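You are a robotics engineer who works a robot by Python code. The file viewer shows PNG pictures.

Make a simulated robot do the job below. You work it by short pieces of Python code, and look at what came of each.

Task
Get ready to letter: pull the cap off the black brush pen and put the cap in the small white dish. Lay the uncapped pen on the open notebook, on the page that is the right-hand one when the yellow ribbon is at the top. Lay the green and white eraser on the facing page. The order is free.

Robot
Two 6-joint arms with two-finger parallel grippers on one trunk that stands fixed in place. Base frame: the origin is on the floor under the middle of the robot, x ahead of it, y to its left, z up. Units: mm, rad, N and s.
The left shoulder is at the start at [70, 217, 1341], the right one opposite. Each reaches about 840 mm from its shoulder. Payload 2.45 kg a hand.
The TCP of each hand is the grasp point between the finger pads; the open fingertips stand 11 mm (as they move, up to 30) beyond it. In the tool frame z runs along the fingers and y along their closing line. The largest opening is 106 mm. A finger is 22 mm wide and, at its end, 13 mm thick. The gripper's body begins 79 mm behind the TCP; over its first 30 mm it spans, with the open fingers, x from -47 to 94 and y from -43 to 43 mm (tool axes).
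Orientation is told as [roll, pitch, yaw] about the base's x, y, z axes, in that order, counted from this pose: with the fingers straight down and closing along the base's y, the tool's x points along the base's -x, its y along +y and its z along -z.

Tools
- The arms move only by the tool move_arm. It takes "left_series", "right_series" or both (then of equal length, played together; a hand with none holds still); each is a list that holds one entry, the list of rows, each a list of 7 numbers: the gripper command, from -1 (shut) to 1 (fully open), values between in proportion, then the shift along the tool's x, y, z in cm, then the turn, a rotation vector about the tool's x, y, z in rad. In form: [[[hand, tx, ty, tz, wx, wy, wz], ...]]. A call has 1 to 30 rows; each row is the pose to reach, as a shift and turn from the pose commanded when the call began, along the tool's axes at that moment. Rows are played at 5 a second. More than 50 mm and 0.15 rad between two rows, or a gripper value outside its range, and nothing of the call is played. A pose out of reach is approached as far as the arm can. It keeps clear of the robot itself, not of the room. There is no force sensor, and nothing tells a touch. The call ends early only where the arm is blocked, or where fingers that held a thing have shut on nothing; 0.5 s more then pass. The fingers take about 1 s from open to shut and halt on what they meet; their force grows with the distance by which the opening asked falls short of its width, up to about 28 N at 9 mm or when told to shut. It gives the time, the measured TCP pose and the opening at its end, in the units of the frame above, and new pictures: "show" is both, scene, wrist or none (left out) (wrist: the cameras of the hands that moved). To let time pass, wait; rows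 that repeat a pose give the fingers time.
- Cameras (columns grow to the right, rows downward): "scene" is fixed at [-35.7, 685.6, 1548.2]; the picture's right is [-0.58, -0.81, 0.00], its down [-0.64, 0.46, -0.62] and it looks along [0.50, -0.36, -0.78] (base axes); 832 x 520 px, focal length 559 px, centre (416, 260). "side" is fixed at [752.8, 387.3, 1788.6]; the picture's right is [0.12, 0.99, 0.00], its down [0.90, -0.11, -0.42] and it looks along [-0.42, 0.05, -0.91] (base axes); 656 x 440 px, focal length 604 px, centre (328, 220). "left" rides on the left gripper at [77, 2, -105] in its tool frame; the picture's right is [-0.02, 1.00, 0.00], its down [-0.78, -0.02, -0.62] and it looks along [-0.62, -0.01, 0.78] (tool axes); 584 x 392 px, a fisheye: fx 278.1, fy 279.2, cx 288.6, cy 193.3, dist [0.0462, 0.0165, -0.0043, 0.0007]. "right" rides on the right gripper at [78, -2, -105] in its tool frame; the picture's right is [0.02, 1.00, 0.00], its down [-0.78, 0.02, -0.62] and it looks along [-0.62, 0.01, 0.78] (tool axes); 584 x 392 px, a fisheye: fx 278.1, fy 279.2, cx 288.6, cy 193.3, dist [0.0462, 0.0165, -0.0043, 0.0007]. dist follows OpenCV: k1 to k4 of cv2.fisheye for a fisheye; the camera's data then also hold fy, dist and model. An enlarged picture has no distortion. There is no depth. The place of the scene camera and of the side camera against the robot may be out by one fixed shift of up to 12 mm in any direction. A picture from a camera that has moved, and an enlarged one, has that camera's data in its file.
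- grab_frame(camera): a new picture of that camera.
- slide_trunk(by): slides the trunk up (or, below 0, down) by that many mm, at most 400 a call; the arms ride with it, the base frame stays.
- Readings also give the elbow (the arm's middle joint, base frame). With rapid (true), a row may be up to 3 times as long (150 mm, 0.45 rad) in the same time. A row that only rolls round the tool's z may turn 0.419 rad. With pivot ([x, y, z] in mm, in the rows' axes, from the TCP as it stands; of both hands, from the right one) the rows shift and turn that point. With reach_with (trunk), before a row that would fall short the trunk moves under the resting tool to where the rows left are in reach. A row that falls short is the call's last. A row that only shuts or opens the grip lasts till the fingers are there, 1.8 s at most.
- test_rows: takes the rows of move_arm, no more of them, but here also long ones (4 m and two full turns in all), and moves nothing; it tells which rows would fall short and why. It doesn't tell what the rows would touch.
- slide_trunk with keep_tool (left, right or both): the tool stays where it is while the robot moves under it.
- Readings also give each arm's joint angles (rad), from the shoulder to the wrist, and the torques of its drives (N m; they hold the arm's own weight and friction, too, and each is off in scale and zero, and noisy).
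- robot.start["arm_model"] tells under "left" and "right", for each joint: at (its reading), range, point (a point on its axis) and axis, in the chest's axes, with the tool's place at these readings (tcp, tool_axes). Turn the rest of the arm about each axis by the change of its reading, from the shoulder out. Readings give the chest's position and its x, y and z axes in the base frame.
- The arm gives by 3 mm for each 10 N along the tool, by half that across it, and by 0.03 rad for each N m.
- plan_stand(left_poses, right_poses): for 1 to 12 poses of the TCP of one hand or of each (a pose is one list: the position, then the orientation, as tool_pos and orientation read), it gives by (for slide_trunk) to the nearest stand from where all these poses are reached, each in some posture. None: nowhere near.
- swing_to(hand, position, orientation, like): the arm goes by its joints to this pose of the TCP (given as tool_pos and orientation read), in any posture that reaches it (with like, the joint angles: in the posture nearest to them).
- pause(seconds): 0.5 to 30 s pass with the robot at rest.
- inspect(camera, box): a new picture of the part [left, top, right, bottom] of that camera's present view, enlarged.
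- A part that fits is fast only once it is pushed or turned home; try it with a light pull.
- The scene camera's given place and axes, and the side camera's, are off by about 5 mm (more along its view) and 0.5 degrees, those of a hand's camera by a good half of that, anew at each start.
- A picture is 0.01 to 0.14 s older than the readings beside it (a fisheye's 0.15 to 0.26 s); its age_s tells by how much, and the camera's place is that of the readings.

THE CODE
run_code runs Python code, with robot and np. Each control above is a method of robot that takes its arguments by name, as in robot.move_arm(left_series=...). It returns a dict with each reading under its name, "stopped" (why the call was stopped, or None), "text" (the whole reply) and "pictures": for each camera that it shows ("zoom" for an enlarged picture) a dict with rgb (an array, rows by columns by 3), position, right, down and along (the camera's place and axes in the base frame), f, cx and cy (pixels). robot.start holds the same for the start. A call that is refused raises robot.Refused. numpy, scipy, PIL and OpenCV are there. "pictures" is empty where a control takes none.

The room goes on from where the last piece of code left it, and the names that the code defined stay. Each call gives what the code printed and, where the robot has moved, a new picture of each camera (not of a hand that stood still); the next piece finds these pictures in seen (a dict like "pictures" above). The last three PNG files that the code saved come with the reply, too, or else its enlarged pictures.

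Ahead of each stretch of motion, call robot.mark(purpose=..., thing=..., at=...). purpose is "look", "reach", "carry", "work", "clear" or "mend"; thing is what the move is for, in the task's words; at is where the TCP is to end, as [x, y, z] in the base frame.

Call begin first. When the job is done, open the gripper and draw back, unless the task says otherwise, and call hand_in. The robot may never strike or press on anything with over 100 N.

Request:
begin()

```text
The code runs in /workdir/runs/start0.
t: 0.0
left_tool_pos: [397.8, 456.5, 962.9]
left_orientation: [-0.001, 0.002, 0.0]
left_gripper_width: 106.0
left_joint angles: [-0.202, 1.206, 0.0, 1.796, 1.171, -1.452, 0.211]
left_joint torques: [8.21, 11.34, 0.43, 2.4, 0.04, -0.13, -0.07]
left_elbow: [76.0, 496.6, 1232.5]
right_tool_pos: [641.9, -216.5, 899.9]
right_orientation: [-0.001, 0.001, 0.001]
right_gripper_width: 106.2
right_joint angles: [0.887, 0.0, 0.0, 0.6, 0.0, -1.485, 0.0]
right_joint torques: [19.15, 0.14, 0.29, 8.01, -0.09, 0.04, -0.23]
right_elbow: [319.8, -217.6, 1176.6]
trunk travel left (down, up): [-813.0, 127.0]
chest position: [5.4, 1.3, 1339.9]
chest axes: [[1.0, 0.0, -0.003], [0.0, 1.0, -0.0012], [0.003, 0.0012, 1.0]]
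at 0 s; pictures: scene, right, left, side
```

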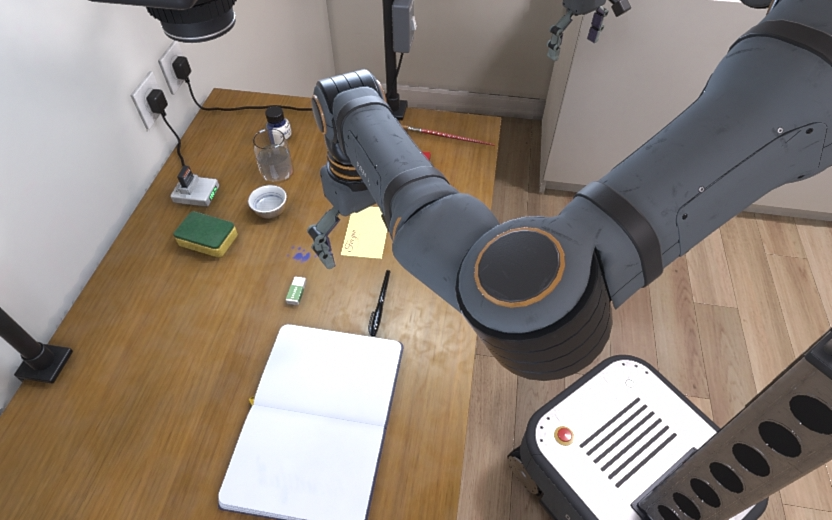

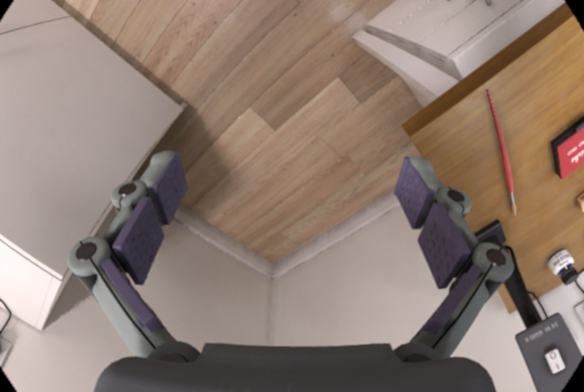

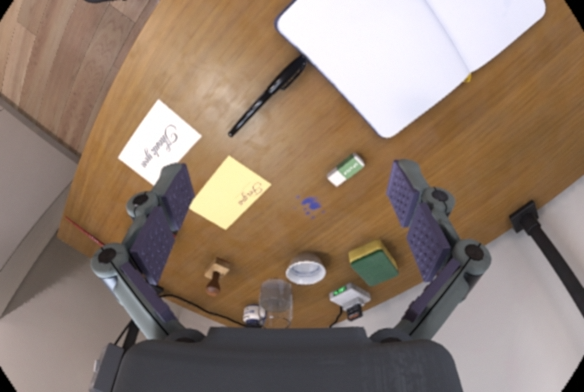

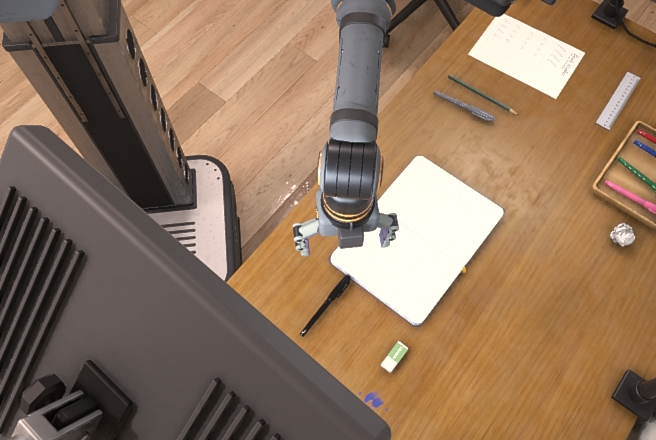

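```python
import json
print(robot.start.keys())
print(robot.start['arm_model'])
for k,v in robot.start['pictures'].items():
    print(k,{a:b for a,b in v.items() if a!='rgb'})
from PIL import Image
z1=robot.inspect(camera='side',box=[280,255,380,355])
z2=robot.inspect(camera='scene',box=[330,255,430,355])
z3=robot.inspect(camera='left',box=[210,35,330,155])
print(z1['text'])
```

```text
dict_keys(['stopped', 'text', 't', 'left_tool_pos', 'left_orientation', 'left_gripper_width', 'left_joint angles', 'left_joint torques', 'left_elbow', 'right_tool_pos', 'right_orientation', 'right_gripper_width', 'right_joint angles', 'right_joint torques', 'right_elbow', 'trunk travel left (down, up)', 'chest position', 'chest axes', 'pictures', 'arm_model'])
{'left': {'at': [-0.20176, 1.20585, 0.0, 1.79525, 1.17181, -1.45229, 0.21101], 'range': [[-1.15192, 2.96706], [-0.40143, 2.56563], [0.0, 0.0], [0.03491, 2.51327], [-2.86234, 2.86234], [-2.00713, 0.95993], [-3.00197, 3.00197]], 'point': [[66.0, 146.0, 0.8], [66.0, 215.0, 0.9], [59.7, 298.5, -30.2], [74.0, 493.2, -108.7], [178.6, 498.7, -131.9], [391.6, 453.2, -157.1], [391.8, 453.2, -212.1]], 'axis': [[0.0, -1.0, -0.0012], [0.9803, 0.0002, -0.1974], [0.0, 0.0, 0.0], [-0.1844, -0.3558, -0.9162], [-0.9714, 0.2077, 0.1149], [-0.2093, -0.9778, -0.0022], [-0.0038, -0.0014, 1.0]], 'slides': [False, False, False, False, False, False, False], 'tcp': [392.4, 453.5, -374.1], 'tool_axes': [[-1.0, -0.0001, -0.0038], [-0.0001, 1.0, 0.0014], [0.0038, 0.0014, -1.0]]}, 'right': {'at': [0.88698, 0.00035, 0.0, 0.60004, 0.00035, -1.48528, -0.00035], 'range': [[-1.15192, 2.96706], [-0.40143, 2.56563], [0.0, 0.0], [0.03491, 2.51327], [-2.86234, 2.86234], [-2.00713, 0.95993], [-3.00197, 3.00197]], 'point': [[66.0, -149.3, 0.5], [66.0, -218.3, 0.4], [135.3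, -218.3, -55.8], [315.8, -218.2, -163.9], [416.3, -218.2, -201.7], [634.8, -218.3, -219.4], [635.1, -218.2, -274.4]], 'axis': [[0.0, -1.0, -0.0012], [-0.6294, 0.0009, -0.7771], [0.0, 0.0, 0.0], [-0.0003, -1.0, -0.001], [0.9967, -0.0002, -0.0806], [-0.0003, -1.0, -0.0014], [0.0048, 0.0014, -1.0]], 'slides': [False, False, False, False, False, False, False], 'tcp': [635.9, -218.0, -436.4], 'tool_axes': [[-1.0, 0.0, -0.0048], [0.0, 1.0, 0.0014], [0.0048, 0.0014, -1.0]]}}
scene {'position': array([ -35.7,  685.6, 1548.2]), 'right': array([-0.5842, -0.8116,  0.    ]), 'down': array([-0.6371,  0.4585, -0.6196]), 'along': array([ 0.5029, -0.362 , -0.7849]), 'f': 559.3, 'cx': 416.0, 'cy': 260.0, 'age_s': 0.021}
right {'position': array([ 562.6, -216.5, 1006. ]), 'right': array([-0.0227,  0.9998, -0.001 ]), 'down': array([0.7848, 0.0184, 0.6196]), 'along': array([ 0.6193,  0.0133, -0.785 ]), 'f': 278.1, 'cx': 288.6, 'cy': 193.3, 'fy': 279.2, 'dist': array([ 0.0462,  0.0165, -0.0043,  0.0007]), 'model': 'fisheye', 'age_s': 0.238}
left {'position': array([ 321.5,  457.9, 1067.8]), 'right': array([ 0.0228,  0.9998, -0.0017]), 'down': array([ 0.7846, -0.0168,  0.6198]), 'along': array([ 0.6195, -0.0155, -0.7848]), 'f': 278.1, 'cx': 288.6, 'cy': 193.3, 'fy': 279.2, 'dist': array([ 0.0462,  0.0165, -0.0043,  0.0007]), 'model': 'fisheye', 'age_s': 0.247}
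side {'position': array([ 752.8,  387.3, 1788.6]), 'right': array([0.1198, 0.9928, 0.    ]), 'down': array([ 0.8991, -0.1085, -0.4241]), 'along': array([-0.421 ,  0.0508, -0.9056]), 'f': 604.4, 'cx': 328.0, 'cy': 220.0, 'age_s': 0.017}
4.40 times; it has an f, cx and cy of its own
at 0 s; pictures: 002_zoom.png, 003_zoom.png, 004_zoom.png
```

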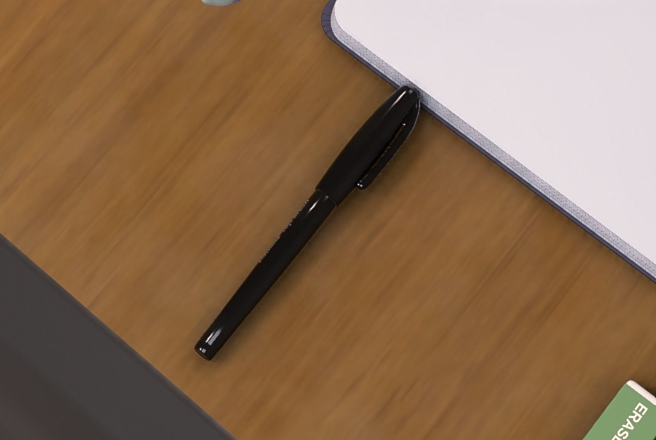

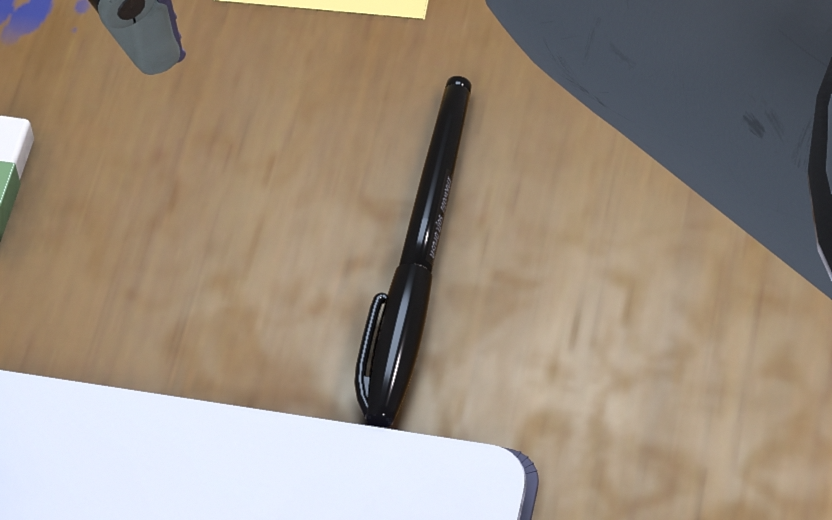

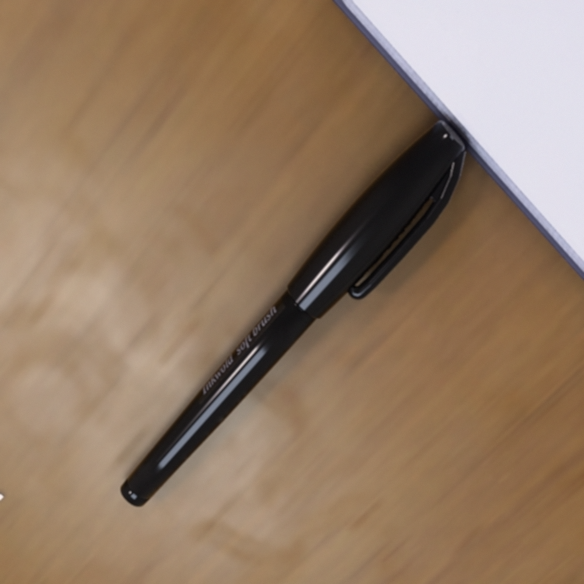

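```python
import cv2
from scipy.spatial.transform import Rotation as Rot
def ray(p,u,v):
    if p.get('model')=='fisheye':
        K=np.array([[p['f'],0,p['cx']],[0,p['fy'],p['cy']],[0,0,1]])
        x,y=cv2.fisheye.undistortPoints(np.array([[[u,v]]],float),K,np.array(p['dist'],float))[0,0]
    else:
        x=(u-p['cx'])/p['f']; y=(v-p['cy'])/p.get('fy',p['f'])
    d=np.array(p['right'])*x+np.array(p['down'])*y+np.array(p['along'])
    return np.array(p['position'],float),d/np.linalg.norm(d)
def tri(*obs):
    A=np.zeros((3,3));b=np.zeros(3);rs=[]
    for p,u,v in obs:
        o,d=ray(p,u,v);M=np.eye(3)-np.outer(d,d);A+=M;b+=M@o;rs.append((o,M))
    X=np.linalg.solve(A,b)
    return X.round(1),[round(float(np.linalg.norm(M@(X-o))),1) for o,M in rs]
def onz(p,u,v,z):
    o,d=ray(p,u,v);return (o+d*(z-o[2])/d[2]).round(1)
def proj(p,X):
    q=np.array(X,float)-p['position'];x=q@p['right'];y=q@p['down'];z=q@p['along']
    if p.get('model')=='fisheye':
        r=np.hypot(x,y);th=np.arctan2(r,z);k=p['dist']
        td=th*(1+k[0]*th**2+k[1]*th**4+k[2]*th**6+k[3]*th**8)
        return np.array([p['cx']+p['f']*td*x/r,p['cy']+p['fy']*td*y/r])
    return np.array([p['cx']+p['f']*x/z,p['cy']+p.get('fy',p['f'])*y/z])
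P0=robot.start['pictures']
Z1,Z2,Z3=[z['pictures']['zoom'] for z in (z1,z2,z3)]
print('tail',tri((Z1,203,354),(Z2,459,80),(Z3,132,497)))
print('capmouth',tri((Z1,328,195),(Z2,415,265),(Z3,303,304)))
print('captop',tri((Z1,411,88),(Z3,453,126)))
for a in [(Z1,203,354),(Z2,459,80),(Z3,132,497)]:
    print([onz(*a,z) for z in (740,750,760)])
e1=robot.inspect(camera='side',box=[355,315,435,395])['pictures']['zoom']
e2=robot.inspect(camera='scene',box=[255,250,345,340])['pictures']['zoom']
e3=robot.inspect(camera='left',box=[310,115,400,205])['pictures']['zoom']
```

```text
tail (array([483.2, 374.2, 746.7]), [1.3, 4.7, 5.7])
capmouth (array([424.9, 430.8, 753.9]), [2.1, 4.2, 5.6])
captop (array([381.1, 472.4, 741.1]), [1.6, 1.6])
[array([482.3, 373.2, 740. ]), array([484.9, 373.3, 750. ]), array([487.5, 373.4, 760. ])]
[array([492. , 367.7, 740. ]), array([485.5, 371.6, 750. ]), array([479. , 375.6, 760. ])]
[array([481.7, 376.9, 740. ]), array([476.8, 379.4, 750. ]), array([471.9, 381.9, 760. ])]
at 0 s; pictures: 005_zoom.png, 006_zoom.png, 007_zoom.png
```

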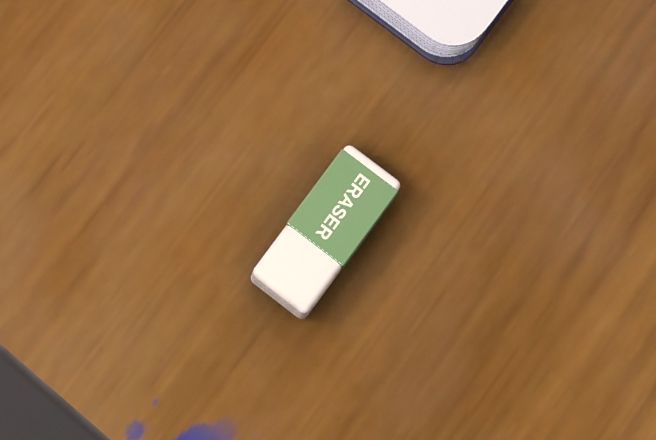

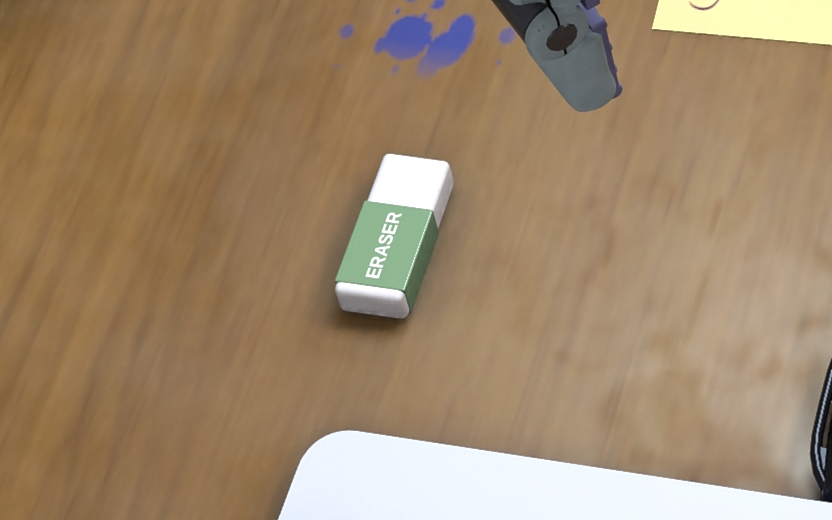

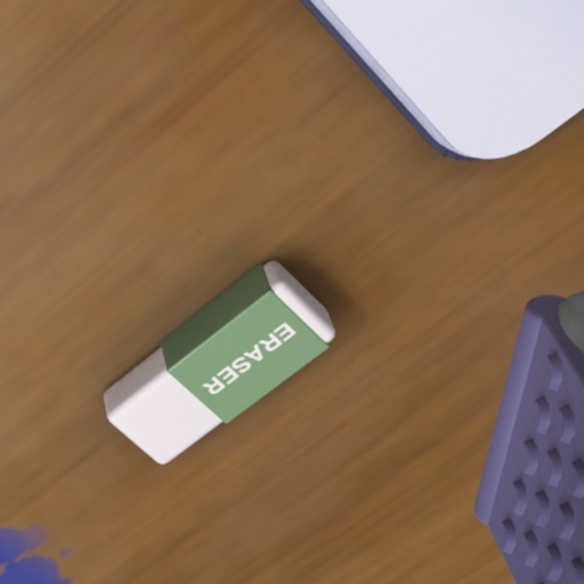

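```python
# sleeve top corners
print(tri((e1,287,224),(e2,433,210),(e3,168,372)))
print(tri((e1,343,265),(e2,365,201),(e3,225,423)))
print(tri((e1,343,149),(e2,405,290),(e3,272,290)))
print(tri((e1,398,191),(e2,336,280),(e3,329,346)))
print('ink dot',tri((e1,134,430),(e2,346,31)), )
n1=robot.inspect(camera='side',box=[320,140,520,340])['pictures']['zoom']
n2=robot.inspect(camera='scene',box=[200,300,440,520])['pictures']['zoom']
n3=robot.inspect(camera='scene',box=[160,95,360,275])['pictures']['zoom']
```

```text
(array([537. , 516.6, 754.1]), [1.7, 4.1, 5.3])
(array([551.7, 531.6, 754.1]), [1.5, 4.1, 5.2])
(array([515.6, 537.5, 754.8]), [2.0, 4.1, 5.4])
(array([530.8, 552.4, 754.6]), [1.9, 4.1, 5.5])
ink dot (array([602.9, 481.8, 763.4]), [23.9, 23.9])
at 0 s; pictures: 008_zoom.png, 009_zoom.png, 010_zoom.png
```

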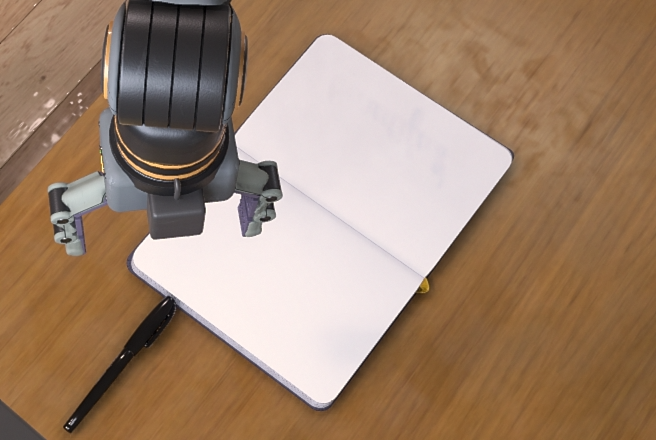

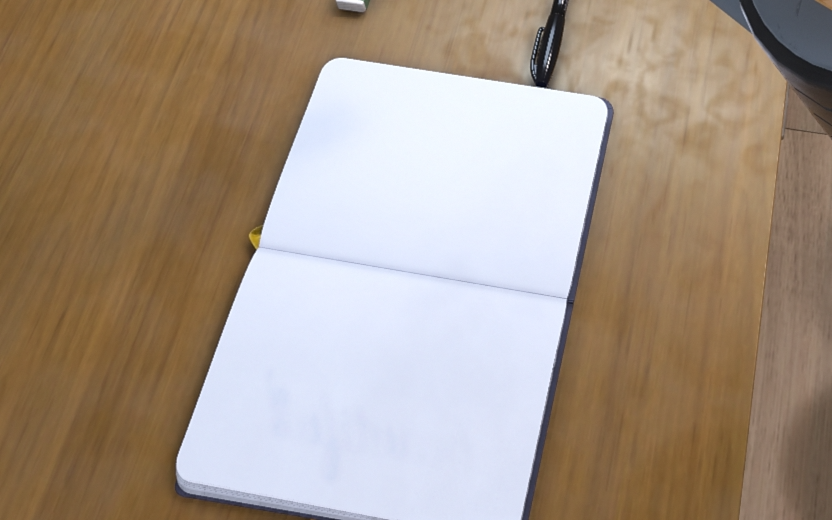

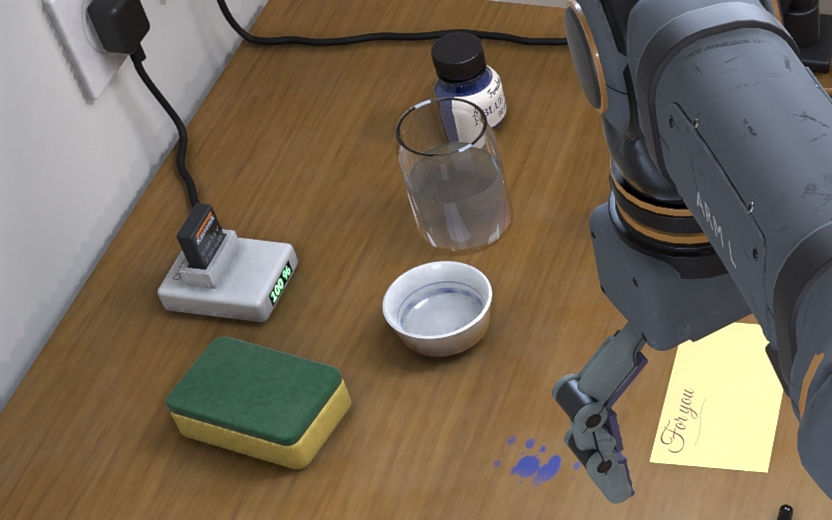

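```python
m1=robot.inspect(camera='left',box=[240,190,380,330])['pictures']['zoom']
m2=robot.inspect(camera='left',box=[350,0,560,160])['pictures']['zoom']
m3=robot.inspect(camera='right',box=[380,20,584,392])['pictures']['zoom']
```

```text
at 0 s; pictures: 011_zoom.png, 012_zoom.png, 013_zoom.png
```

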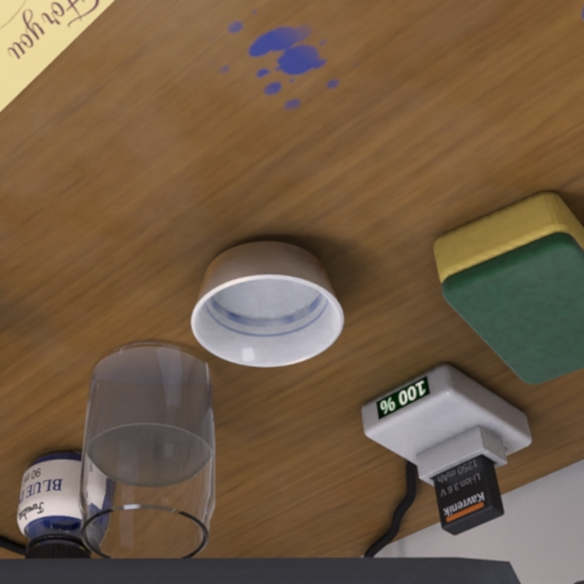

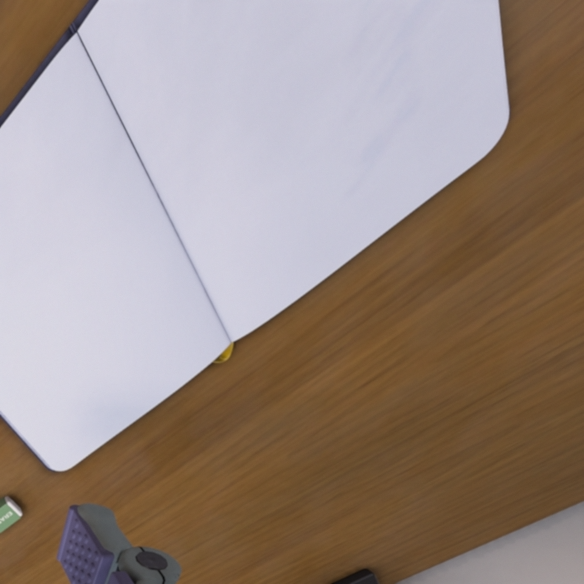

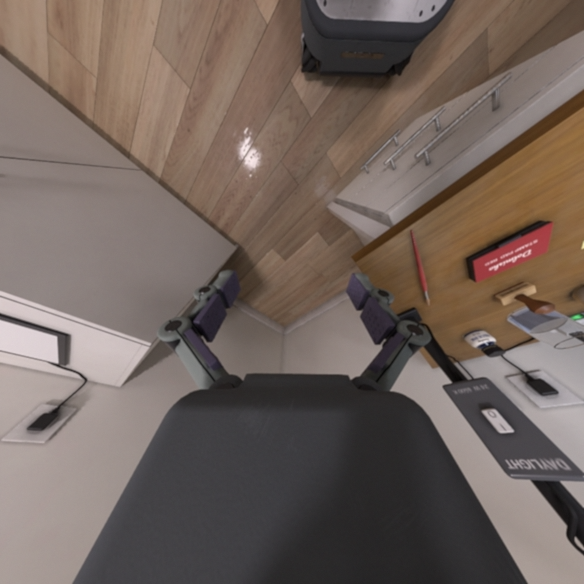

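```python
print('dish rim c',tri((n3,438,300),(m1,267,320)))
print('ink blob',tri((n3,527,466),(m1,299,60)))
print('ink dot',tri((n3,497,463),(m1,333,84)))
print('ink dot2',tri((n3,577,466),(m1,235,27),(e1,134,430)))
print('spine top',tri((n1,425,279),(n2,259,247),(m2,232,343)))
print('spine bot',tri((n2,567,298),(m2,77,32)))
for nm,(u,v) in dict(a=(326,30),b=(516,153),c=(328,408),d=(128,261),sp=(425,279)).items(): print(nm,onz(n1,u,v,755))
for nm,(u,v) in dict(a=(327,55),b=(609,97),c=(172,480),sp=(259,247),sb=(567,298)).items(): print(nm,onz(n2,u,v,755))
S=P0['scene'];D=P0['side'];L=P0['left'];R=P0['right']
print('desk edge',[onz(S,u,v,742) for u,v in [(502,117),(460,500),(213,89),(0,415)]])
print('desk edge',[onz(D,u,v,742) for u,v in [(230,282),(470,10)]])
print('desk corner',tri((S,502,117),(R,402,126),(L,58,237)))
print('glass top',tri((n3,441,126),(m1,145,535)))
print('glass base',onz(n3,465,215,742))
print('lamp base',onz(S,397,110,742), 'post',onz(S,43,362,742))
print('dish l r',onz(m1,191,320,770),onz(m1,344,320,770))
g=robot.inspect(camera='scene',box=[0,0,416,260])
g=robot.inspect(camera='scene',box=[330,0,750,260])
g=robot.inspect(camera='side',box=[420,40,656,260])
```

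```text
dish rim c (array([745.3, 476.6, 772.4]), [5.2, 5.2])
ink blob (array([597.3, 489.8, 756.7]), [4.4, 4.4])
ink dot (array([611. , 503.9, 755.9]), [4.4, 4.4])
ink dot2 (array([592. , 461.8, 741.4]), [4.3, 5.4, 1.4])
spine top (array([391. , 680.9, 751. ]), [3.1, 2.5, 4.5])
spine bot (array([247.6, 539.7, 758.6]), [0.3, 0.3])
a [149.2 642.8 755. ]
b [290.9 783.3 755. ]
c [493.3 580.4 755. ]
d [350.2 437.9 755. ]
sp [395.5 680.2 755. ]
a [493.5 577.8 755. ]
b [350.3 436.4 755. ]
c [291.  780.6 755. ]
sp [390.7 679.  755. ]
sb [248.6 538.8 755. ]
desk edge [array([705.5, -91.7, 742. ]), array([105.1, 509.8, 742. ]), array([1196. ,  404.5,  742. ]), array([605.5, 996.3, 742. ])]
desk edge [array([368.8, 253.5, 742. ]), array([-220.6,  831.4,  742. ])]
desk corner (array([694.7, -84. , 736.4]), [12.6, 14.9, 9.2])
glass top (array([846.4, 414.5, 823. ]), [5.0, 5.0])
glass base [849.1 409.4 742. ]
lamp base [868.1  89.6 742. ] post [661.3 921.6 742. ]
dish l r [740.5 443.8 770. ] [741.9 515.6 770. ]
at 0 s; pictures: 014_zoom.png, 015_zoom.png, 016_zoom.png
```

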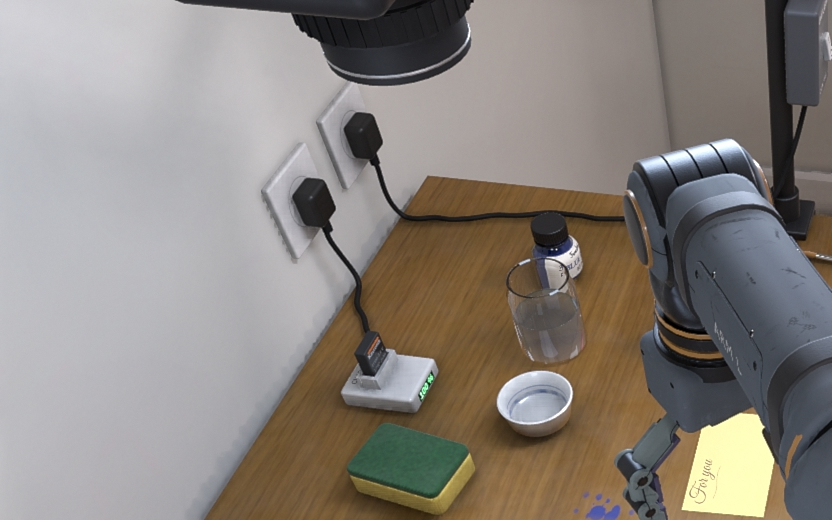

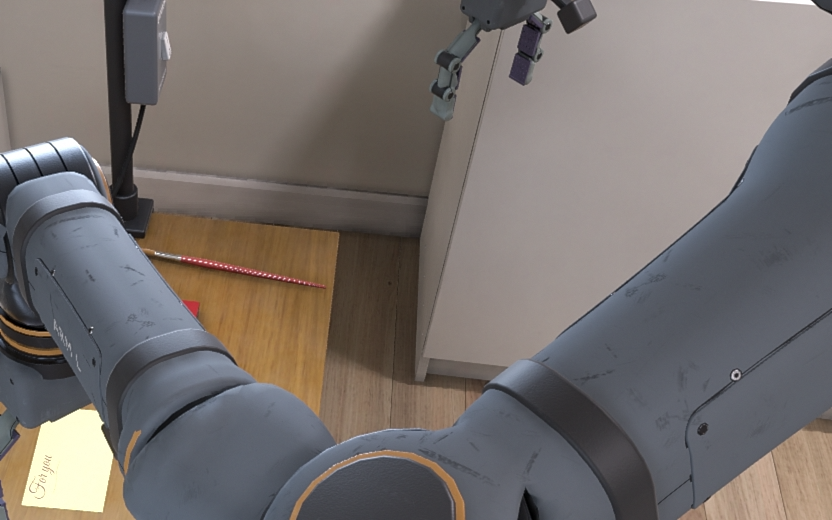

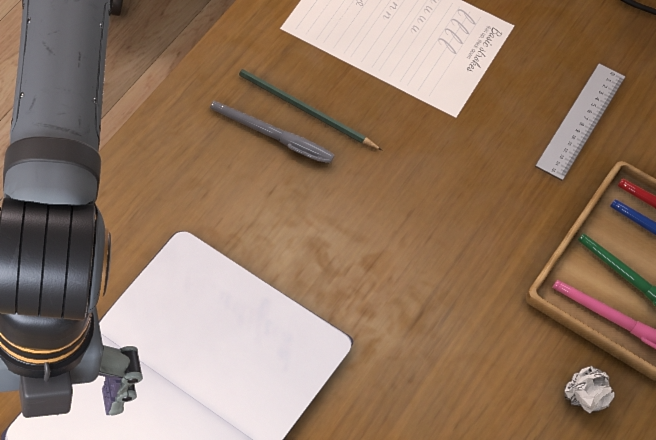

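```python
from scipy.optimize import least_squares
AM=robot.start['arm_model']
CH=np.array(robot.start['chest position']);CA=np.array(robot.start['chest axes']).T
R0=np.diag([-1.,1,-1])
def Rrpy(o): return Rot.from_euler('xyz',o).as_matrix()@R0
def rpy(Rm): return Rot.from_matrix(Rm@R0.T).as_euler('xyz')
def fk(h,q,dz=0,allp=False):
    m=AM[h];Rm=np.eye(3);t=np.zeros(3);pts=[]
    for i in range(7):
        a=np.array(m['axis'][i]);p=np.array(m['point'][i]);pts.append(Rm@p+t)
        if np.linalg.norm(a)<.5: continue
        Ri=Rot.from_rotvec(a/np.linalg.norm(a)*(q[i]-m['at'][i])).as_matrix()
        t=Rm@(p-Ri@p)+t;Rm=Rm@Ri
    o=CH+[0,0,dz]
    P=CA@(Rm@np.array(m['tcp'])+t)+o;RR=CA@Rm@np.array(m['tool_axes']).T
    if allp: return P,RR,[CA@p+o for p in pts]
    return P,RR
IDX=[0,1,3,4,5,6]
def ik(h,P,RR,dz=0,q0=None):
    m=AM[h];q0=np.array(m['at'] if q0 is None else q0,float);rg=np.array(m['range'])[IDX]
    def f(x):
        q=np.zeros(7);q[IDX]=x;p,r=fk(h,q,dz)
        return np.r_[p-P,200*Rot.from_matrix(r@RR.T).as_rotvec()]
    s=least_squares(f,np.clip(q0[IDX],rg[:,0]+1e-3,rg[:,1]-1e-3),bounds=(rg[:,0],rg[:,1]))
    q=np.zeros(7);q[IDX]=s.x
    return q.round(2),round(float(np.linalg.norm(s.fun)),1)
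print(fk('left',robot.start['left_joint angles'])[0],fk('right',robot.start['right_joint angles'])[0])
for dz in (0,-100,-200,-300,-380):
    print('dz',dz)
    for nm,P,o in [('eraser',[540,528,772],[0,0,-.77]),('Lpage',[270,661,790],[0,0,-.3]),('cap',[403,452,772],[0,0,-.77]),('Rpage',[371,558,785],[0,0,-.77]),('hand',[400,200,900],[0,0,-1.57])]:
        q,e=ik('left',np.array(P),Rrpy(o),dz);print('  ',nm,q,e,fk('left',q,dz,True)[2][3].round())
    for t in (25,30,35,40,45,50):
        q,e=ik('left',np.array([744,478,755])-22*Rrpy([0,-np.radians(t),.37])[:,2],Rrpy([0,-np.radians(t),.37]),dz)
        if e<1: print('   dish',t,q,e);break
f1=robot.inspect(camera='left',box=[85,150,215,280])['pictures']['zoom']
f2=robot.inspect(camera='left',box=[370,150,500,280])['pictures']['zoom']
f3=robot.inspect(camera='scene',box=[520,0,650,80])['pictures']['zoom']
```

```text
[396.736483   454.29861896 964.12635115] [ 640.04940556 -217.04814639  901.85260751]
dz 0
   eraser [ 0.8   0.49  0.    0.19  0.37 -0.98 -1.31] 30.4 [ 280.  356. 1179.]
   Lpage [-0.16  0.98  0.    0.84  1.22 -1.06 -0.99] 0.0 [  74.  464. 1172.]
   cap [ 0.01  0.58  0.    1.25  0.61 -1.32 -0.95] 0.0 [ 103.  379. 1092.]
   Rpage [ 0.02  0.78  0.    1.05  0.85 -1.22 -1.15] 0.0 [ 105.  426. 1129.]
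   hand [-0.05 -0.08  0.    1.95 -0.08 -1.89 -1.6 ] 0.0 [  86.  193. 1043.]
dz -100
   eraser [ 0.79  0.55  0.    0.48  0.39 -1.36 -1.26] 0.0 [ 272.  372. 1083.]
   Lpage [-0.86  1.57  0.    1.17  2.   -0.83 -0.88] 8.0 [  91.  514. 1218.]
   cap [-0.09  0.82  0.    1.58  0.82 -1.49 -0.76] 0.0 [  83.  434. 1035.]
   Rpage [-0.21  1.1   0.    1.4   1.14 -1.29 -0.93] 0.0 [  72.  482. 1102.]
   hand [-0.03 -0.34  0.    2.2  -0.47 -2.01 -1.83] 29.7 [ 93. 117. 959.]
dz -200
   eraser [ 0.69  0.65  0.    0.91  0.49 -1.69 -1.15] 0.0 [245. 396. 976.]
   Lpage [-0.54  1.57  0.    1.03  1.89 -1.28 -0.91] 47.6 [  97.  514. 1125.]
   cap [-0.15  1.17  0.    1.79  1.15 -1.51 -0.57] 0.0 [  83.  490. 1021.]
   Rpage [-0.42  1.57  0.    1.52  1.6  -1.2  -0.83] 14.2 [  98.  514. 1128.]
   hand [ 0.11  0.7   0.    2.38  1.04 -2.01 -0.89] 60.0 [126. 408. 917.]
   dish 35 [ 0.95  0.37  0.    0.52  0.17 -0.89  0.07] 0.0
dz -300
   eraser [ 0.78  0.7   0.    1.06  0.51 -1.93 -1.12] 0.0 [252. 408. 899.]
   Lpage [-0.17  1.57  0.    0.95  1.69 -1.68 -0.92] 66.3 [ 100.  514. 1035.]
   cap [-0.15  1.57  0.    1.86  1.53 -1.45 -0.48] 7.9 [ 101.  514. 1036.]
   Rpage [-0.12  1.57  0.    1.5   1.59 -1.57 -0.84] 32.4 [ 101.  514. 1037.]
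   hand [ 0.39  0.94  0.    2.4   1.45 -2.01 -0.66] 70.6 [165. 457. 889.]
   dish 30 [ 1.08  0.39  0.    0.64  0.16 -1.22  0.06] 0.0
dz -380
   eraser [ 0.88  0.75  0.    1.12  0.55 -2.01 -1.11] 19.9 [258. 419. 844.]
   Lpage [ 0.17  1.57  0.    0.95  1.49 -1.94 -0.92] 66.2 [101. 514. 965.]
   cap [ 0.08  1.57  0.    1.86  1.6  -1.69 -0.48] 9.7 [101. 514. 963.]
   Rpage [ 0.12  1.57  0.    1.5   1.57 -1.81 -0.84] 32.4 [101. 514. 964.]
   hand [ 0.62  1.04  0.    2.37  1.69 -2.01 -0.56] 85.9 [183. 473. 855.]
   dish 25 [ 1.39  0.38  0.    0.35  0.06 -1.32  0.01] 0.0
at 0 s; pictures: 017_zoom.png, 018_zoom.png, 019_zoom.png
```

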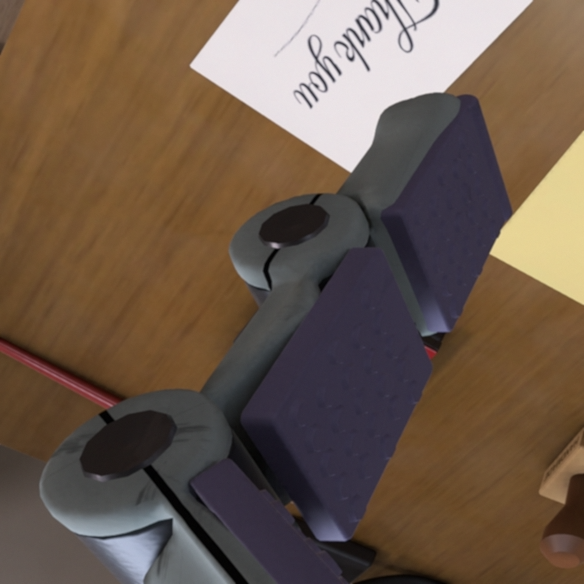

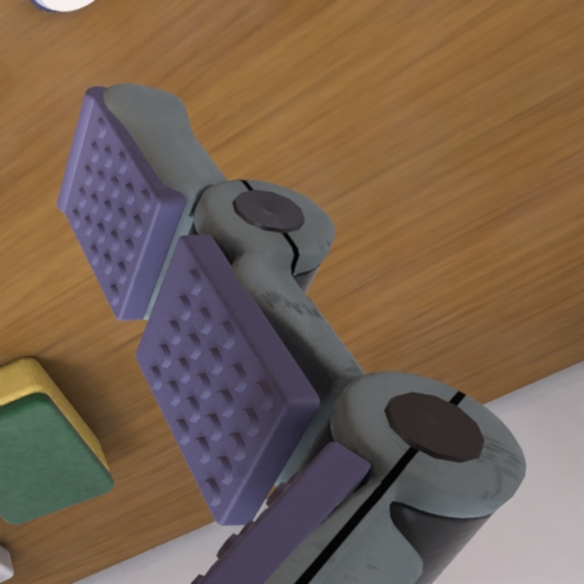

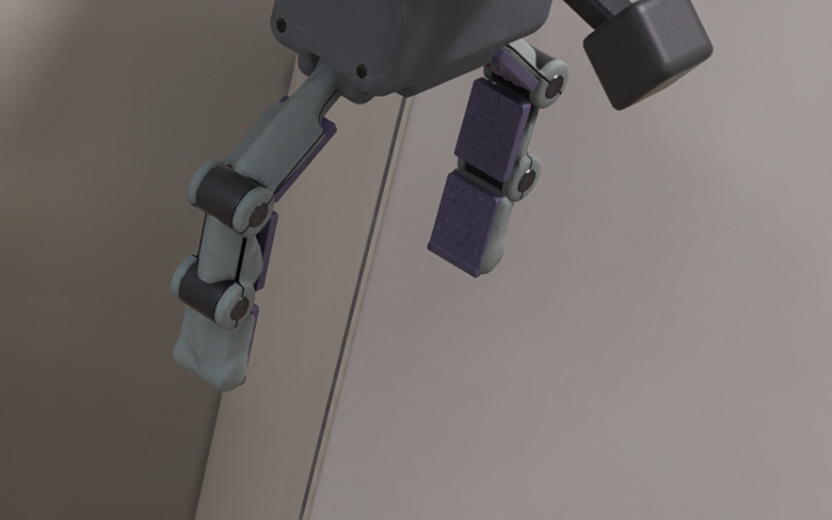

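```python
ST=dict(robot.start)
def pose(h,s=None):
    s=s or ST
    return np.array(s[h+'_tool_pos'],float),Rrpy(s[h+'_orientation'])
def tool_plane(p,u,v,h,ax,val,s=None):
    P,RR=pose(h,s);o,d=ray(p,u,v);o=RR.T@(o-P);d=RR.T@d
    return (o+d*(val-o[ax])/d[ax]).round(1)
for uv in [(476,98),(512,212),(449,332),(393,215),(382,250),(433,365),(349,541),(262,420)]: print('f1',uv,tool_plane(f1,*uv,'left',1,-53))
for uv in [(87,91),(58,207),(118,318),(163,197),(181,237),(137,354),(220,523),(289,402)]: print('f2',uv,tool_plane(f2,*uv,'left',1,53))
def frame(z,x):
    z=np.array(z,float);z/=np.linalg.norm(z);x=np.array(x,float);x-=z*(x@z);x/=np.linalg.norm(x)
    return np.c_[x,np.cross(z,x),z]
for dz in (-60,-120,-200):
  for a in (np.pi/2,1.9,2.2):
    for C in ([480,200,870],[500,230,860],[470,150,880]):
        d=np.array([np.cos(a),np.sin(a),0]);C=np.array(C,float)
        ql=ik('left',C+[0,0,22],frame([0,0,-1],d),dz)
        PR=C-d*110
        qr=ik('right',PR,frame(d,[0,0,1]),dz,[.3,0,0,1.2,-1.5,-1.5,1.5])
        qr2=ik('right',PR,frame(d,[0,0,1]),dz,[.3,0,0,1.2,1.5,-1.5,-1.5])
        print(dz,round(a,2),C,ql,min(qr,qr2,key=lambda x:x[1]))
print('cabinet',onz(S,541,192,0),onz(S,800,217,0),onz(R,186,105,0),tri((S,541,192),(R,186,105)))
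```

```text
f1 (476, 98) [  4.7 -53.   11.3]
f1 (512, 212) [-16.9 -53.   11.6]
f1 (449, 332) [-14.3 -53.  -17.1]
f1 (393, 215) [  7.4 -53.  -18.8]
f1 (382, 250) [  6.  -53.  -23.5]
f1 (433, 365) [-14.  -53.  -23.2]
f1 (349, 541) [-13.  -53.  -48.8]
f1 (262, 420) [  8.6 -53.  -50. ]
f2 (87, 91) [ 4.4 53.  11.1]
f2 (58, 207) [-17.2  53.   10.7]
f2 (118, 318) [-14.9  53.  -16.6]
f2 (163, 197) [  6.7  53.  -17.2]
f2 (181, 237) [  5.7  53.  -23.5]
f2 (137, 354) [-14.4  53.  -23.6]
f2 (220, 523) [-13.7  53.  -48.7]
f2 (289, 402) [  6.9  53.  -48.8]
-60 1.57 [480. 200. 870.] (array([ 0.26, -0.06,  0.  ,  1.75, -0.06, -2.  , -1.58]), 0.0) (array([ 0.32, -0.17,  0.  ,  0.88,  1.44, -1.46,  1.21]), 0.0)
-60 1.57 [500. 230. 860.] (array([ 0.31,  0.05,  0.  ,  1.65,  0.05, -1.95, -1.57]), 0.0) (array([ 0.5 , -0.21,  0.  ,  0.56,  1.46, -1.4 ,  1.07]), 0.0)
-60 1.57 [470. 150. 880.] (array([ 0.23, -0.26,  0.  ,  1.79, -0.28, -2.01, -1.63]), 0.8) (array([ 0.24, -0.08,  0.  ,  1.05,  1.5 , -1.53,  1.29]), 0.0)
-60 1.9 [480. 200. 870.] (array([ 0.26, -0.06,  0.  ,  1.75, -0.06, -2.  , -1.25]), 0.0) (array([ 0.8 , -0.16,  0.  ,  0.19,  1.35, -1.58,  0.99]), 29.8)
-60 1.9 [500. 230. 860.] (array([ 0.31,  0.05,  0.  ,  1.65,  0.05, -1.95, -1.24]), 0.0) (array([ 0.8 , -0.2 ,  0.  ,  0.19,  1.34, -1.48,  1.01]), 48.0)
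-60 1.9 [470. 150. 880.] (array([ 0.23, -0.26,  0.  ,  1.79, -0.28, -2.01, -1.3 ]), 0.8) (array([ 0.8 , -0.09,  0.  ,  0.19,  1.37, -1.7 ,  0.98]), 16.1)
-60 2.2 [480. 200. 870.] (array([ 0.26, -0.06,  0.  ,  1.75, -0.06, -2.  , -0.95]), 0.0) (array([ 0.88, -0.19,  0.  ,  0.19,  1.2 , -1.63,  1.04]), 82.7)
-60 2.2 [500. 230. 860.] (array([ 0.31,  0.05,  0.  ,  1.65,  0.05, -1.95, -0.94]), 0.0) (array([ 0.88, -0.23,  0.  ,  0.19,  1.19, -1.53,  1.05]), 101.6)
-60 2.2 [470. 150. 880.] (array([ 0.23, -0.26,  0.  ,  1.79, -0.28, -2.01, -1.  ]), 0.8) (array([ 0.88, -0.12,  0.  ,  0.19,  1.21, -1.75,  1.02]), 68.0)
-120 1.57 [480. 200. 870.] (array([ 0.24, -0.12,  0.  ,  1.91, -0.17, -2.01, -1.63]), 33.0) (array([ 0.23, -0.2 ,  0.  ,  1.2 ,  1.38, -1.5 ,  1.43]), 0.0)
-120 1.57 [500. 230. 860.] (array([ 0.32,  0.07,  0.  ,  1.78,  0.08, -2.01, -1.55]), 23.6) (array([ 0.34, -0.24,  0.  ,  1.  ,  1.36, -1.44,  1.35]), 0.0)
-120 1.57 [470. 150. 880.] (array([ 0.22, -0.4 ,  0.  ,  1.93, -0.5 , -2.01, -1.75]), 27.0) (array([ 0.17, -0.1 ,  0.  ,  1.32,  1.47, -1.55,  1.5 ]), 0.0)
-120 1.9 [480. 200. 870.] (array([ 0.24, -0.13,  0.  ,  1.91, -0.17, -2.01, -1.3 ]), 33.0) (array([ 0.87, -0.17,  0.  ,  0.19,  1.38, -1.67,  1.07]), 5.9)
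-120 1.9 [500. 230. 860.] (array([ 0.32,  0.07,  0.  ,  1.78,  0.08, -2.01, -1.22]), 23.6) (array([ 0.88, -0.21,  0.  ,  0.19,  1.37, -1.56,  1.08]), 24.5)
-120 1.9 [470. 150. 880.] (array([ 0.22, -0.4 ,  0.  ,  1.93, -0.5 , -2.01, -1.42]), 27.0) (array([ 0.67, -0.1 ,  0.  ,  0.58,  1.41, -1.8 ,  1.25]), 0.0)
-120 2.2 [480. 200. 870.] (array([ 0.24, -0.13,  0.  ,  1.91, -0.17, -2.01, -1.  ]), 33.0) (array([ 0.95, -0.2 ,  0.  ,  0.19,  1.24, -1.72,  1.11]), 61.5)
-120 2.2 [500. 230. 860.] (array([ 0.32,  0.07,  0.  ,  1.78,  0.08, -2.01, -0.92]), 23.6) (array([ 0.95, -0.24,  0.  ,  0.19,  1.24, -1.62,  1.12]), 80.7)
-120 2.2 [470. 150. 880.] (array([ 0.22, -0.4 ,  0.  ,  1.93, -0.5 , -2.01, -1.12]), 27.0) (array([ 0.95, -0.13,  0.  ,  0.19,  1.26, -1.84,  1.1 ]), 46.6)
-200 1.57 [480. 200. 870.] (array([ 0.26,  0.35,  0.  ,  2.09,  0.64, -2.01, -1.24]), 74.6) (array([ 0.2 , -0.26,  0.  ,  1.48,  1.32, -1.55,  1.68]), 0.0)
-200 1.57 [500. 230. 860.] (array([ 0.32,  0.33,  0.  ,  1.97,  0.54, -2.01, -1.34]), 62.7) (array([ 0.28, -0.3 ,  0.  ,  1.32,  1.28, -1.5 ,  1.61]), 0.0)
-200 1.57 [470. 150. 880.] (array([ 0.26, -0.4 ,  0.  ,  2.06, -0.49, -2.01, -1.8 ]), 68.6) (array([ 0.16, -0.12,  0.  ,  1.58,  1.45, -1.57,  1.74]), 0.0)
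-200 1.9 [480. 200. 870.] (array([ 0.26,  0.35,  0.  ,  2.09,  0.64, -2.01, -0.91]), 74.7) (array([ 0.65, -0.2 ,  0.  ,  0.83,  1.39, -1.76,  1.49]), 0.0)
-200 1.9 [500. 230. 860.] (array([ 0.32,  0.33,  0.  ,  1.97,  0.54, -2.01, -1.01]), 62.7) (array([ 0.87, -0.23,  0.  ,  0.42,  1.39, -1.68,  1.3 ]), 0.0)
-200 1.9 [470. 150. 880.] (array([ 0.26, -0.4 ,  0.  ,  2.06, -0.49, -2.01, -1.47]), 68.6) (array([ 0.56, -0.12,  0.  ,  1.02,  1.47, -1.84,  1.58]), 0.0)
-200 2.2 [480. 200. 870.] (array([ 0.26,  0.35,  0.  ,  2.09,  0.64, -2.01, -0.61]), 74.7) (array([ 1.05, -0.22,  0.  ,  0.19,  1.31, -1.82,  1.22]), 37.2)
-200 2.2 [500. 230. 860.] (array([ 0.32,  0.33,  0.  ,  1.97,  0.54, -2.01, -0.71]), 62.7) (array([ 1.05, -0.25,  0.  ,  0.19,  1.3 , -1.72,  1.23]), 56.8)
-200 2.2 [470. 150. 880.] (array([ 0.26, -0.4 ,  0.  ,  2.06, -0.49, -2.01, -1.17]), 68.6) (array([ 1.06, -0.15,  0.  ,  0.19,  1.33, -1.94,  1.21]), 22.0)
cabinet [ 945.7 -621.6   -0. ] [  280.9 -1318.7     0. ] [ 928.8 -609.4    0. ] (array([ 919.8, -593.9,   34.9]), [4.1, 4.1])
at 0 s; pictures: none, as the robot has not moved
```

```python
from scipy.interpolate import PchipInterpolator
CMD={h:list(pose(h))+[106.] for h in ('left','right')}
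def gcmd(w): return float(np.clip(w/53-1,-1,1))
def plan(h,wps,n=None,v=38,w=0.12,nmin=3):
    # wps: list of (P,R,width); smooth path from the commanded pose
    P,RR,W=CMD[h];Ps=[P];Rs=[RR];Ws=[W]
    for p,r,ww in wps:
        Ps.append(Ps[-1] if p is None else np.array(p,float));Rs.append(Rs[-1] if r is None else r);Ws.append(Ws[-1] if ww is None else ww)
    rv=[Rot.from_matrix(RR.T@r).as_rotvec() for r in Rs]
    s=[0]
    for i in range(1,len(Ps)):
        s.append(s[-1]+max(np.linalg.norm(Ps[i]-Ps[i-1])/v,np.linalg.norm(rv[i]-rv[i-1])/w,.05)**.8)
    s=np.array(s)/s[-1]
    F=PchipInterpolator(s,np.c_[Ps,rv,Ws])
    def samp(n):
        t=np.linspace(0,1,401);vel=np.minimum(1,np.minimum(t,1-t)/.25+.05);c=np.r_[0,np.cumsum((vel[1:]+vel[:-1])/2)];c/=c[-1]
        return F(np.interp(np.arange(n+1)/n,t,c))
    if n is None:
        n=nmin
        while True:
            X=samp(n);d=np.diff(X,axis=0)
            if (np.linalg.norm(d[:,:3],axis=1).max()<=v and np.linalg.norm(d[:,3:6],axis=1).max()<=w) or n>=30: break
            n+=1
    X=samp(n)[1:]
    rows=[[gcmd(x[6])]+[float(a) for a in RR.T@(x[:3]-P)/10]+[float(a) for a in x[3:6]] for x in X]
    return rows,[Ps[-1],Rs[-1],Ws[-1]],X
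def report(r):
    for k in r:
        if k not in('pictures','text'): ST[k]=r[k]
    print('t',r.get('t'),'stopped',r['stopped'])
    for h in('left','right'):
        if h+'_tool_pos' in r: print(h,r[h+'_tool_pos'],r[h+'_orientation'],'w',r[h+'_gripper_width'],'cmd',CMD[h][0].round(1),'q',r[h+'_joint angles'],'tq',r[h+'_joint torques'])
    print('chest',r.get('chest position'))
def go(left=None,right=None,test=False,show='both',**kw):
    W={h:x for h,x in(('left',left),('right',right)) if x}
    n=kw.pop('n',None) or max(len(plan(h,x,**kw)[0]) for h,x in W.items())
    pl={h:plan(h,x,n=n,**kw) for h,x in W.items()}
    a={h+'_series':[p[0]] for h,p in pl.items()}
    if test:
        print(n,'rows',robot.test_rows(**a)['text']);return pl
    r=robot.move_arm(show=show,**a)
    for h,p in pl.items(): CMD[h]=p[1]
    report(r)
    if r['stopped']: print(r['text'])
    return r
def grip(h,w,n=1,show='both'):
    r=robot.move_arm(show=show,**{h+'_series':[[[gcmd(w),0,0,0,0,0,0]]*n]});CMD[h][2]=w;report(r);return r
def slide(by):
    r=robot.slide_trunk(by=by)
    for h in CMD: CMD[h][0]=CMD[h][0]+[0,0,by]
    report(r);return r
for dz in (-80,-90,-100):
    for nm,P,o in [('eraser',[539,530,770],[0,0,-.77]),('Lpage',[270,650,785],[0,0,-.77]),('LpageUp',[270,650,820],[0,0,-.77]),('Lpage2',[262,640,785],[0,0,-.77]),('Lpage2Up',[262,640,825],[0,0,-.77])]:
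        print(dz,nm,ik('left',np.array(P),Rrpy(o),dz))
for dz in (-140,-160,-180):
    for nm,P,o in [('Rpage',[371,558,785],[0,0,-.77]),('RpageUp',[371,558,820],[0,0,-.77]),('R2',[355,540,785],[0,0,-.77]),('R2Up',[355,540,820],[0,0,-.77])]:
        print(dz,nm,ik('left',np.array(P),Rrpy(o),dz))
    for t in range(30,60,2):
        q,e=ik('left',np.array([744,478,768])-22*Rrpy([0,-np.radians(t),.37])[:,2],Rrpy([0,-np.radians(t),.37]),dz)
        if e<.1: print('   dish',t,q,e);break
print(robot.plan_stand(left_poses=[[539,530,770,0,0,-.77],[262,640,785,0,0,-.77],[262,640,820,0,0,-.77]])['text'])
```

```text
-80 eraser (array([ 0.93,  0.53,  0.  ,  0.19,  0.33, -1.2 , -1.33]), 2.1)
-80 Lpage (array([-0.76,  1.46,  0.  ,  1.22,  1.79, -0.83, -1.25]), 0.0)
-80 LpageUp (array([-0.82,  1.57,  0.  ,  1.18,  1.96, -0.88, -1.32]), 16.9)
-80 Lpage2 (array([-0.93,  1.57,  0.  ,  1.25,  1.97, -0.72, -1.28]), 5.0)
-80 Lpage2Up (array([-0.82,  1.57,  0.  ,  1.19,  1.96, -0.91, -1.3 ]), 26.5)
-90 eraser (array([ 0.86,  0.54,  0.  ,  0.32,  0.35, -1.28, -1.3 ]), 0.0)
-90 Lpage (array([-0.89,  1.57,  0.  ,  1.22,  1.98, -0.76, -1.3 ]), 3.9)
-90 LpageUp (array([-0.79,  1.57,  0.  ,  1.17,  1.96, -0.93, -1.32]), 21.7)
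-90 Lpage2 (array([-0.9 ,  1.57,  0.  ,  1.24,  1.97, -0.77, -1.29]), 10.8)
-90 Lpage2Up (array([-0.79,  1.57,  0.  ,  1.18,  1.95, -0.96, -1.31]), 31.2)
-100 eraser (array([ 0.8 ,  0.55,  0.  ,  0.46,  0.38, -1.35, -1.27]), 0.0)
-100 Lpage (array([-0.86,  1.57,  0.  ,  1.2 ,  1.97, -0.81, -1.31]), 9.3)
-100 LpageUp (array([-0.76,  1.57,  0.  ,  1.16,  1.95, -0.98, -1.32]), 26.3)
-100 Lpage2 (array([-0.87,  1.57,  0.  ,  1.22,  1.97, -0.82, -1.29]), 16.2)
-100 Lpage2Up (array([-0.76,  1.57,  0.  ,  1.17,  1.94, -1.01, -1.31]), 35.8)
-140 Rpage (array([-0.34,  1.32,  0.  ,  1.49,  1.35, -1.21, -0.85]), 0.0)
-140 RpageUp (array([-0.49,  1.57,  0.  ,  1.52,  1.6 , -1.1 , -0.83]), 6.5)
-140 R2 (array([-0.6 ,  1.57,  0.  ,  1.58,  1.57, -0.98, -0.76]), 4.6)
-140 R2Up (array([-0.5 ,  1.57,  0.  ,  1.57,  1.58, -1.13, -0.77]), 18.0)
   dish 40 [ 0.93  0.35  0.    0.37  0.17 -0.63  0.06] 0.0
-160 Rpage (array([-0.54,  1.57,  0.  ,  1.53,  1.6 , -1.04, -0.82]), 1.2)
-160 RpageUp (array([-0.43,  1.57,  0.  ,  1.52,  1.6 , -1.18, -0.83]), 12.8)
-160 R2 (array([-0.55,  1.57,  0.  ,  1.58,  1.57, -1.07, -0.77]), 12.6)
-160 R2Up (array([-0.44,  1.57,  0.  ,  1.57,  1.58, -1.21, -0.77]), 24.4)
   dish 36 [ 1.    0.35  0.    0.34  0.16 -0.74  0.05] 0.0
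-180 Rpage (array([-0.48,  1.57,  0.  ,  1.52,  1.6 , -1.12, -0.83]), 8.1)
-180 RpageUp (array([-0.38,  1.57,  0.  ,  1.51,  1.6 , -1.26, -0.83]), 18.3)
-180 R2 (array([-0.49,  1.57,  0.  ,  1.57,  1.58, -1.15, -0.77]), 19.7)
-180 R2Up (array([-0.39,  1.57,  0.  ,  1.57,  1.58, -1.29, -0.78]), 30.0)
   dish 34 [ 1.01  0.36  0.    0.4   0.16 -0.85  0.05] 0.0
by: None
at 0 s; pictures: scene, side
```

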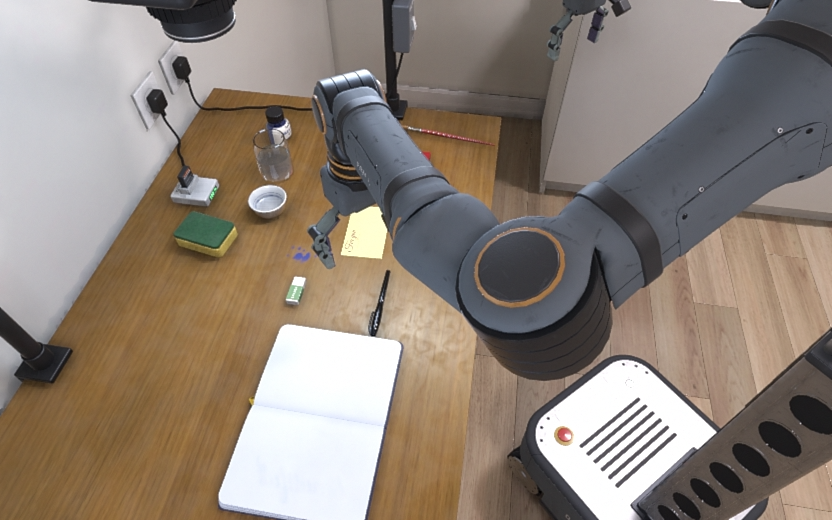

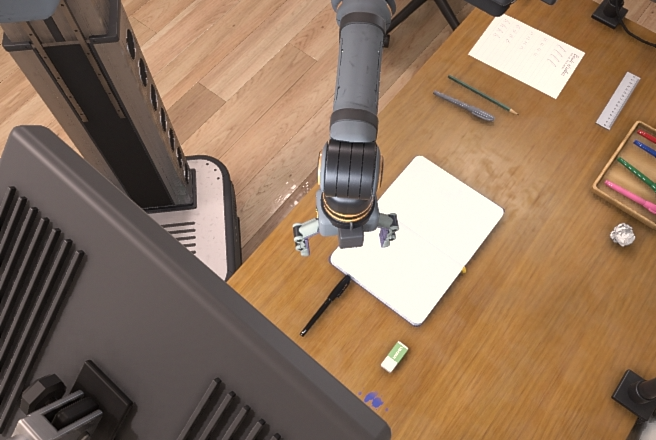

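```python
VIEWS=[]
def snap(h,box=None):
    p=(robot.grab_frame(camera=h)['pictures'][h] if box is None else robot.inspect(camera=h,box=[int(b) for b in box])['pictures']['zoom'])
    if h in('left','right'): p['tool']=pose(h)
    return p
def zoomat(cam,X,half=50):
    p=robot.grab_frame(camera=cam)['pictures'][cam];u,v=proj(p,X);H,W=p['rgb'].shape[:2]
    u=np.clip(u,half,W-half);v=np.clip(v,half,H-half)
    return snap(cam,[u-half,v-half,u+half,v+half])
for p in (Z3,e3,m1,m2,f1,f2): p['tool']=pose('left')
V0=[snap('left',b) for b in ([190,110,390,310],[110,60,310,260],[260,20,460,220])]
YE=-0.777
robot.mark(purpose='reach',thing='green and white eraser',at=[539,530,771])
r=go(left=[([539,530,920],Rrpy([0,0,YE]),44)])
V1=[snap('left',b) for b in ([170,20,410,260],[60,60,300,300])]
e4=zoomat('left',[539,530,754],45)
```

```text
t 3.3 stopped None
left [539.3, 528.3, 920.9] [0.001, -0.002, -0.773] w 44.0 cmd [539. 530. 920.] q [0.66, 0.613, 0.0, 0.815, 0.476, -1.569, -1.178] tq [15.66, 8.63, 0.28, 6.82, 0.06, -0.11, 0.03]
right [642.2, -216.7, 899.4] [-0.001, 0.001, 0.001] w 106.2 cmd [ 641.9 -216.5  899.9] q [0.885, 0.0, 0.0, 0.604, -0.002, -1.487, 0.0] tq [19.43, -0.26, 0.44, 8.15, -0.11, -0.04, -0.18]
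chest [5.7, 1.1, 1340.6]
at 3 s; pictures: scene, left, side, 026_zoom.png, 027_zoom.png, 029_zoom.png
```

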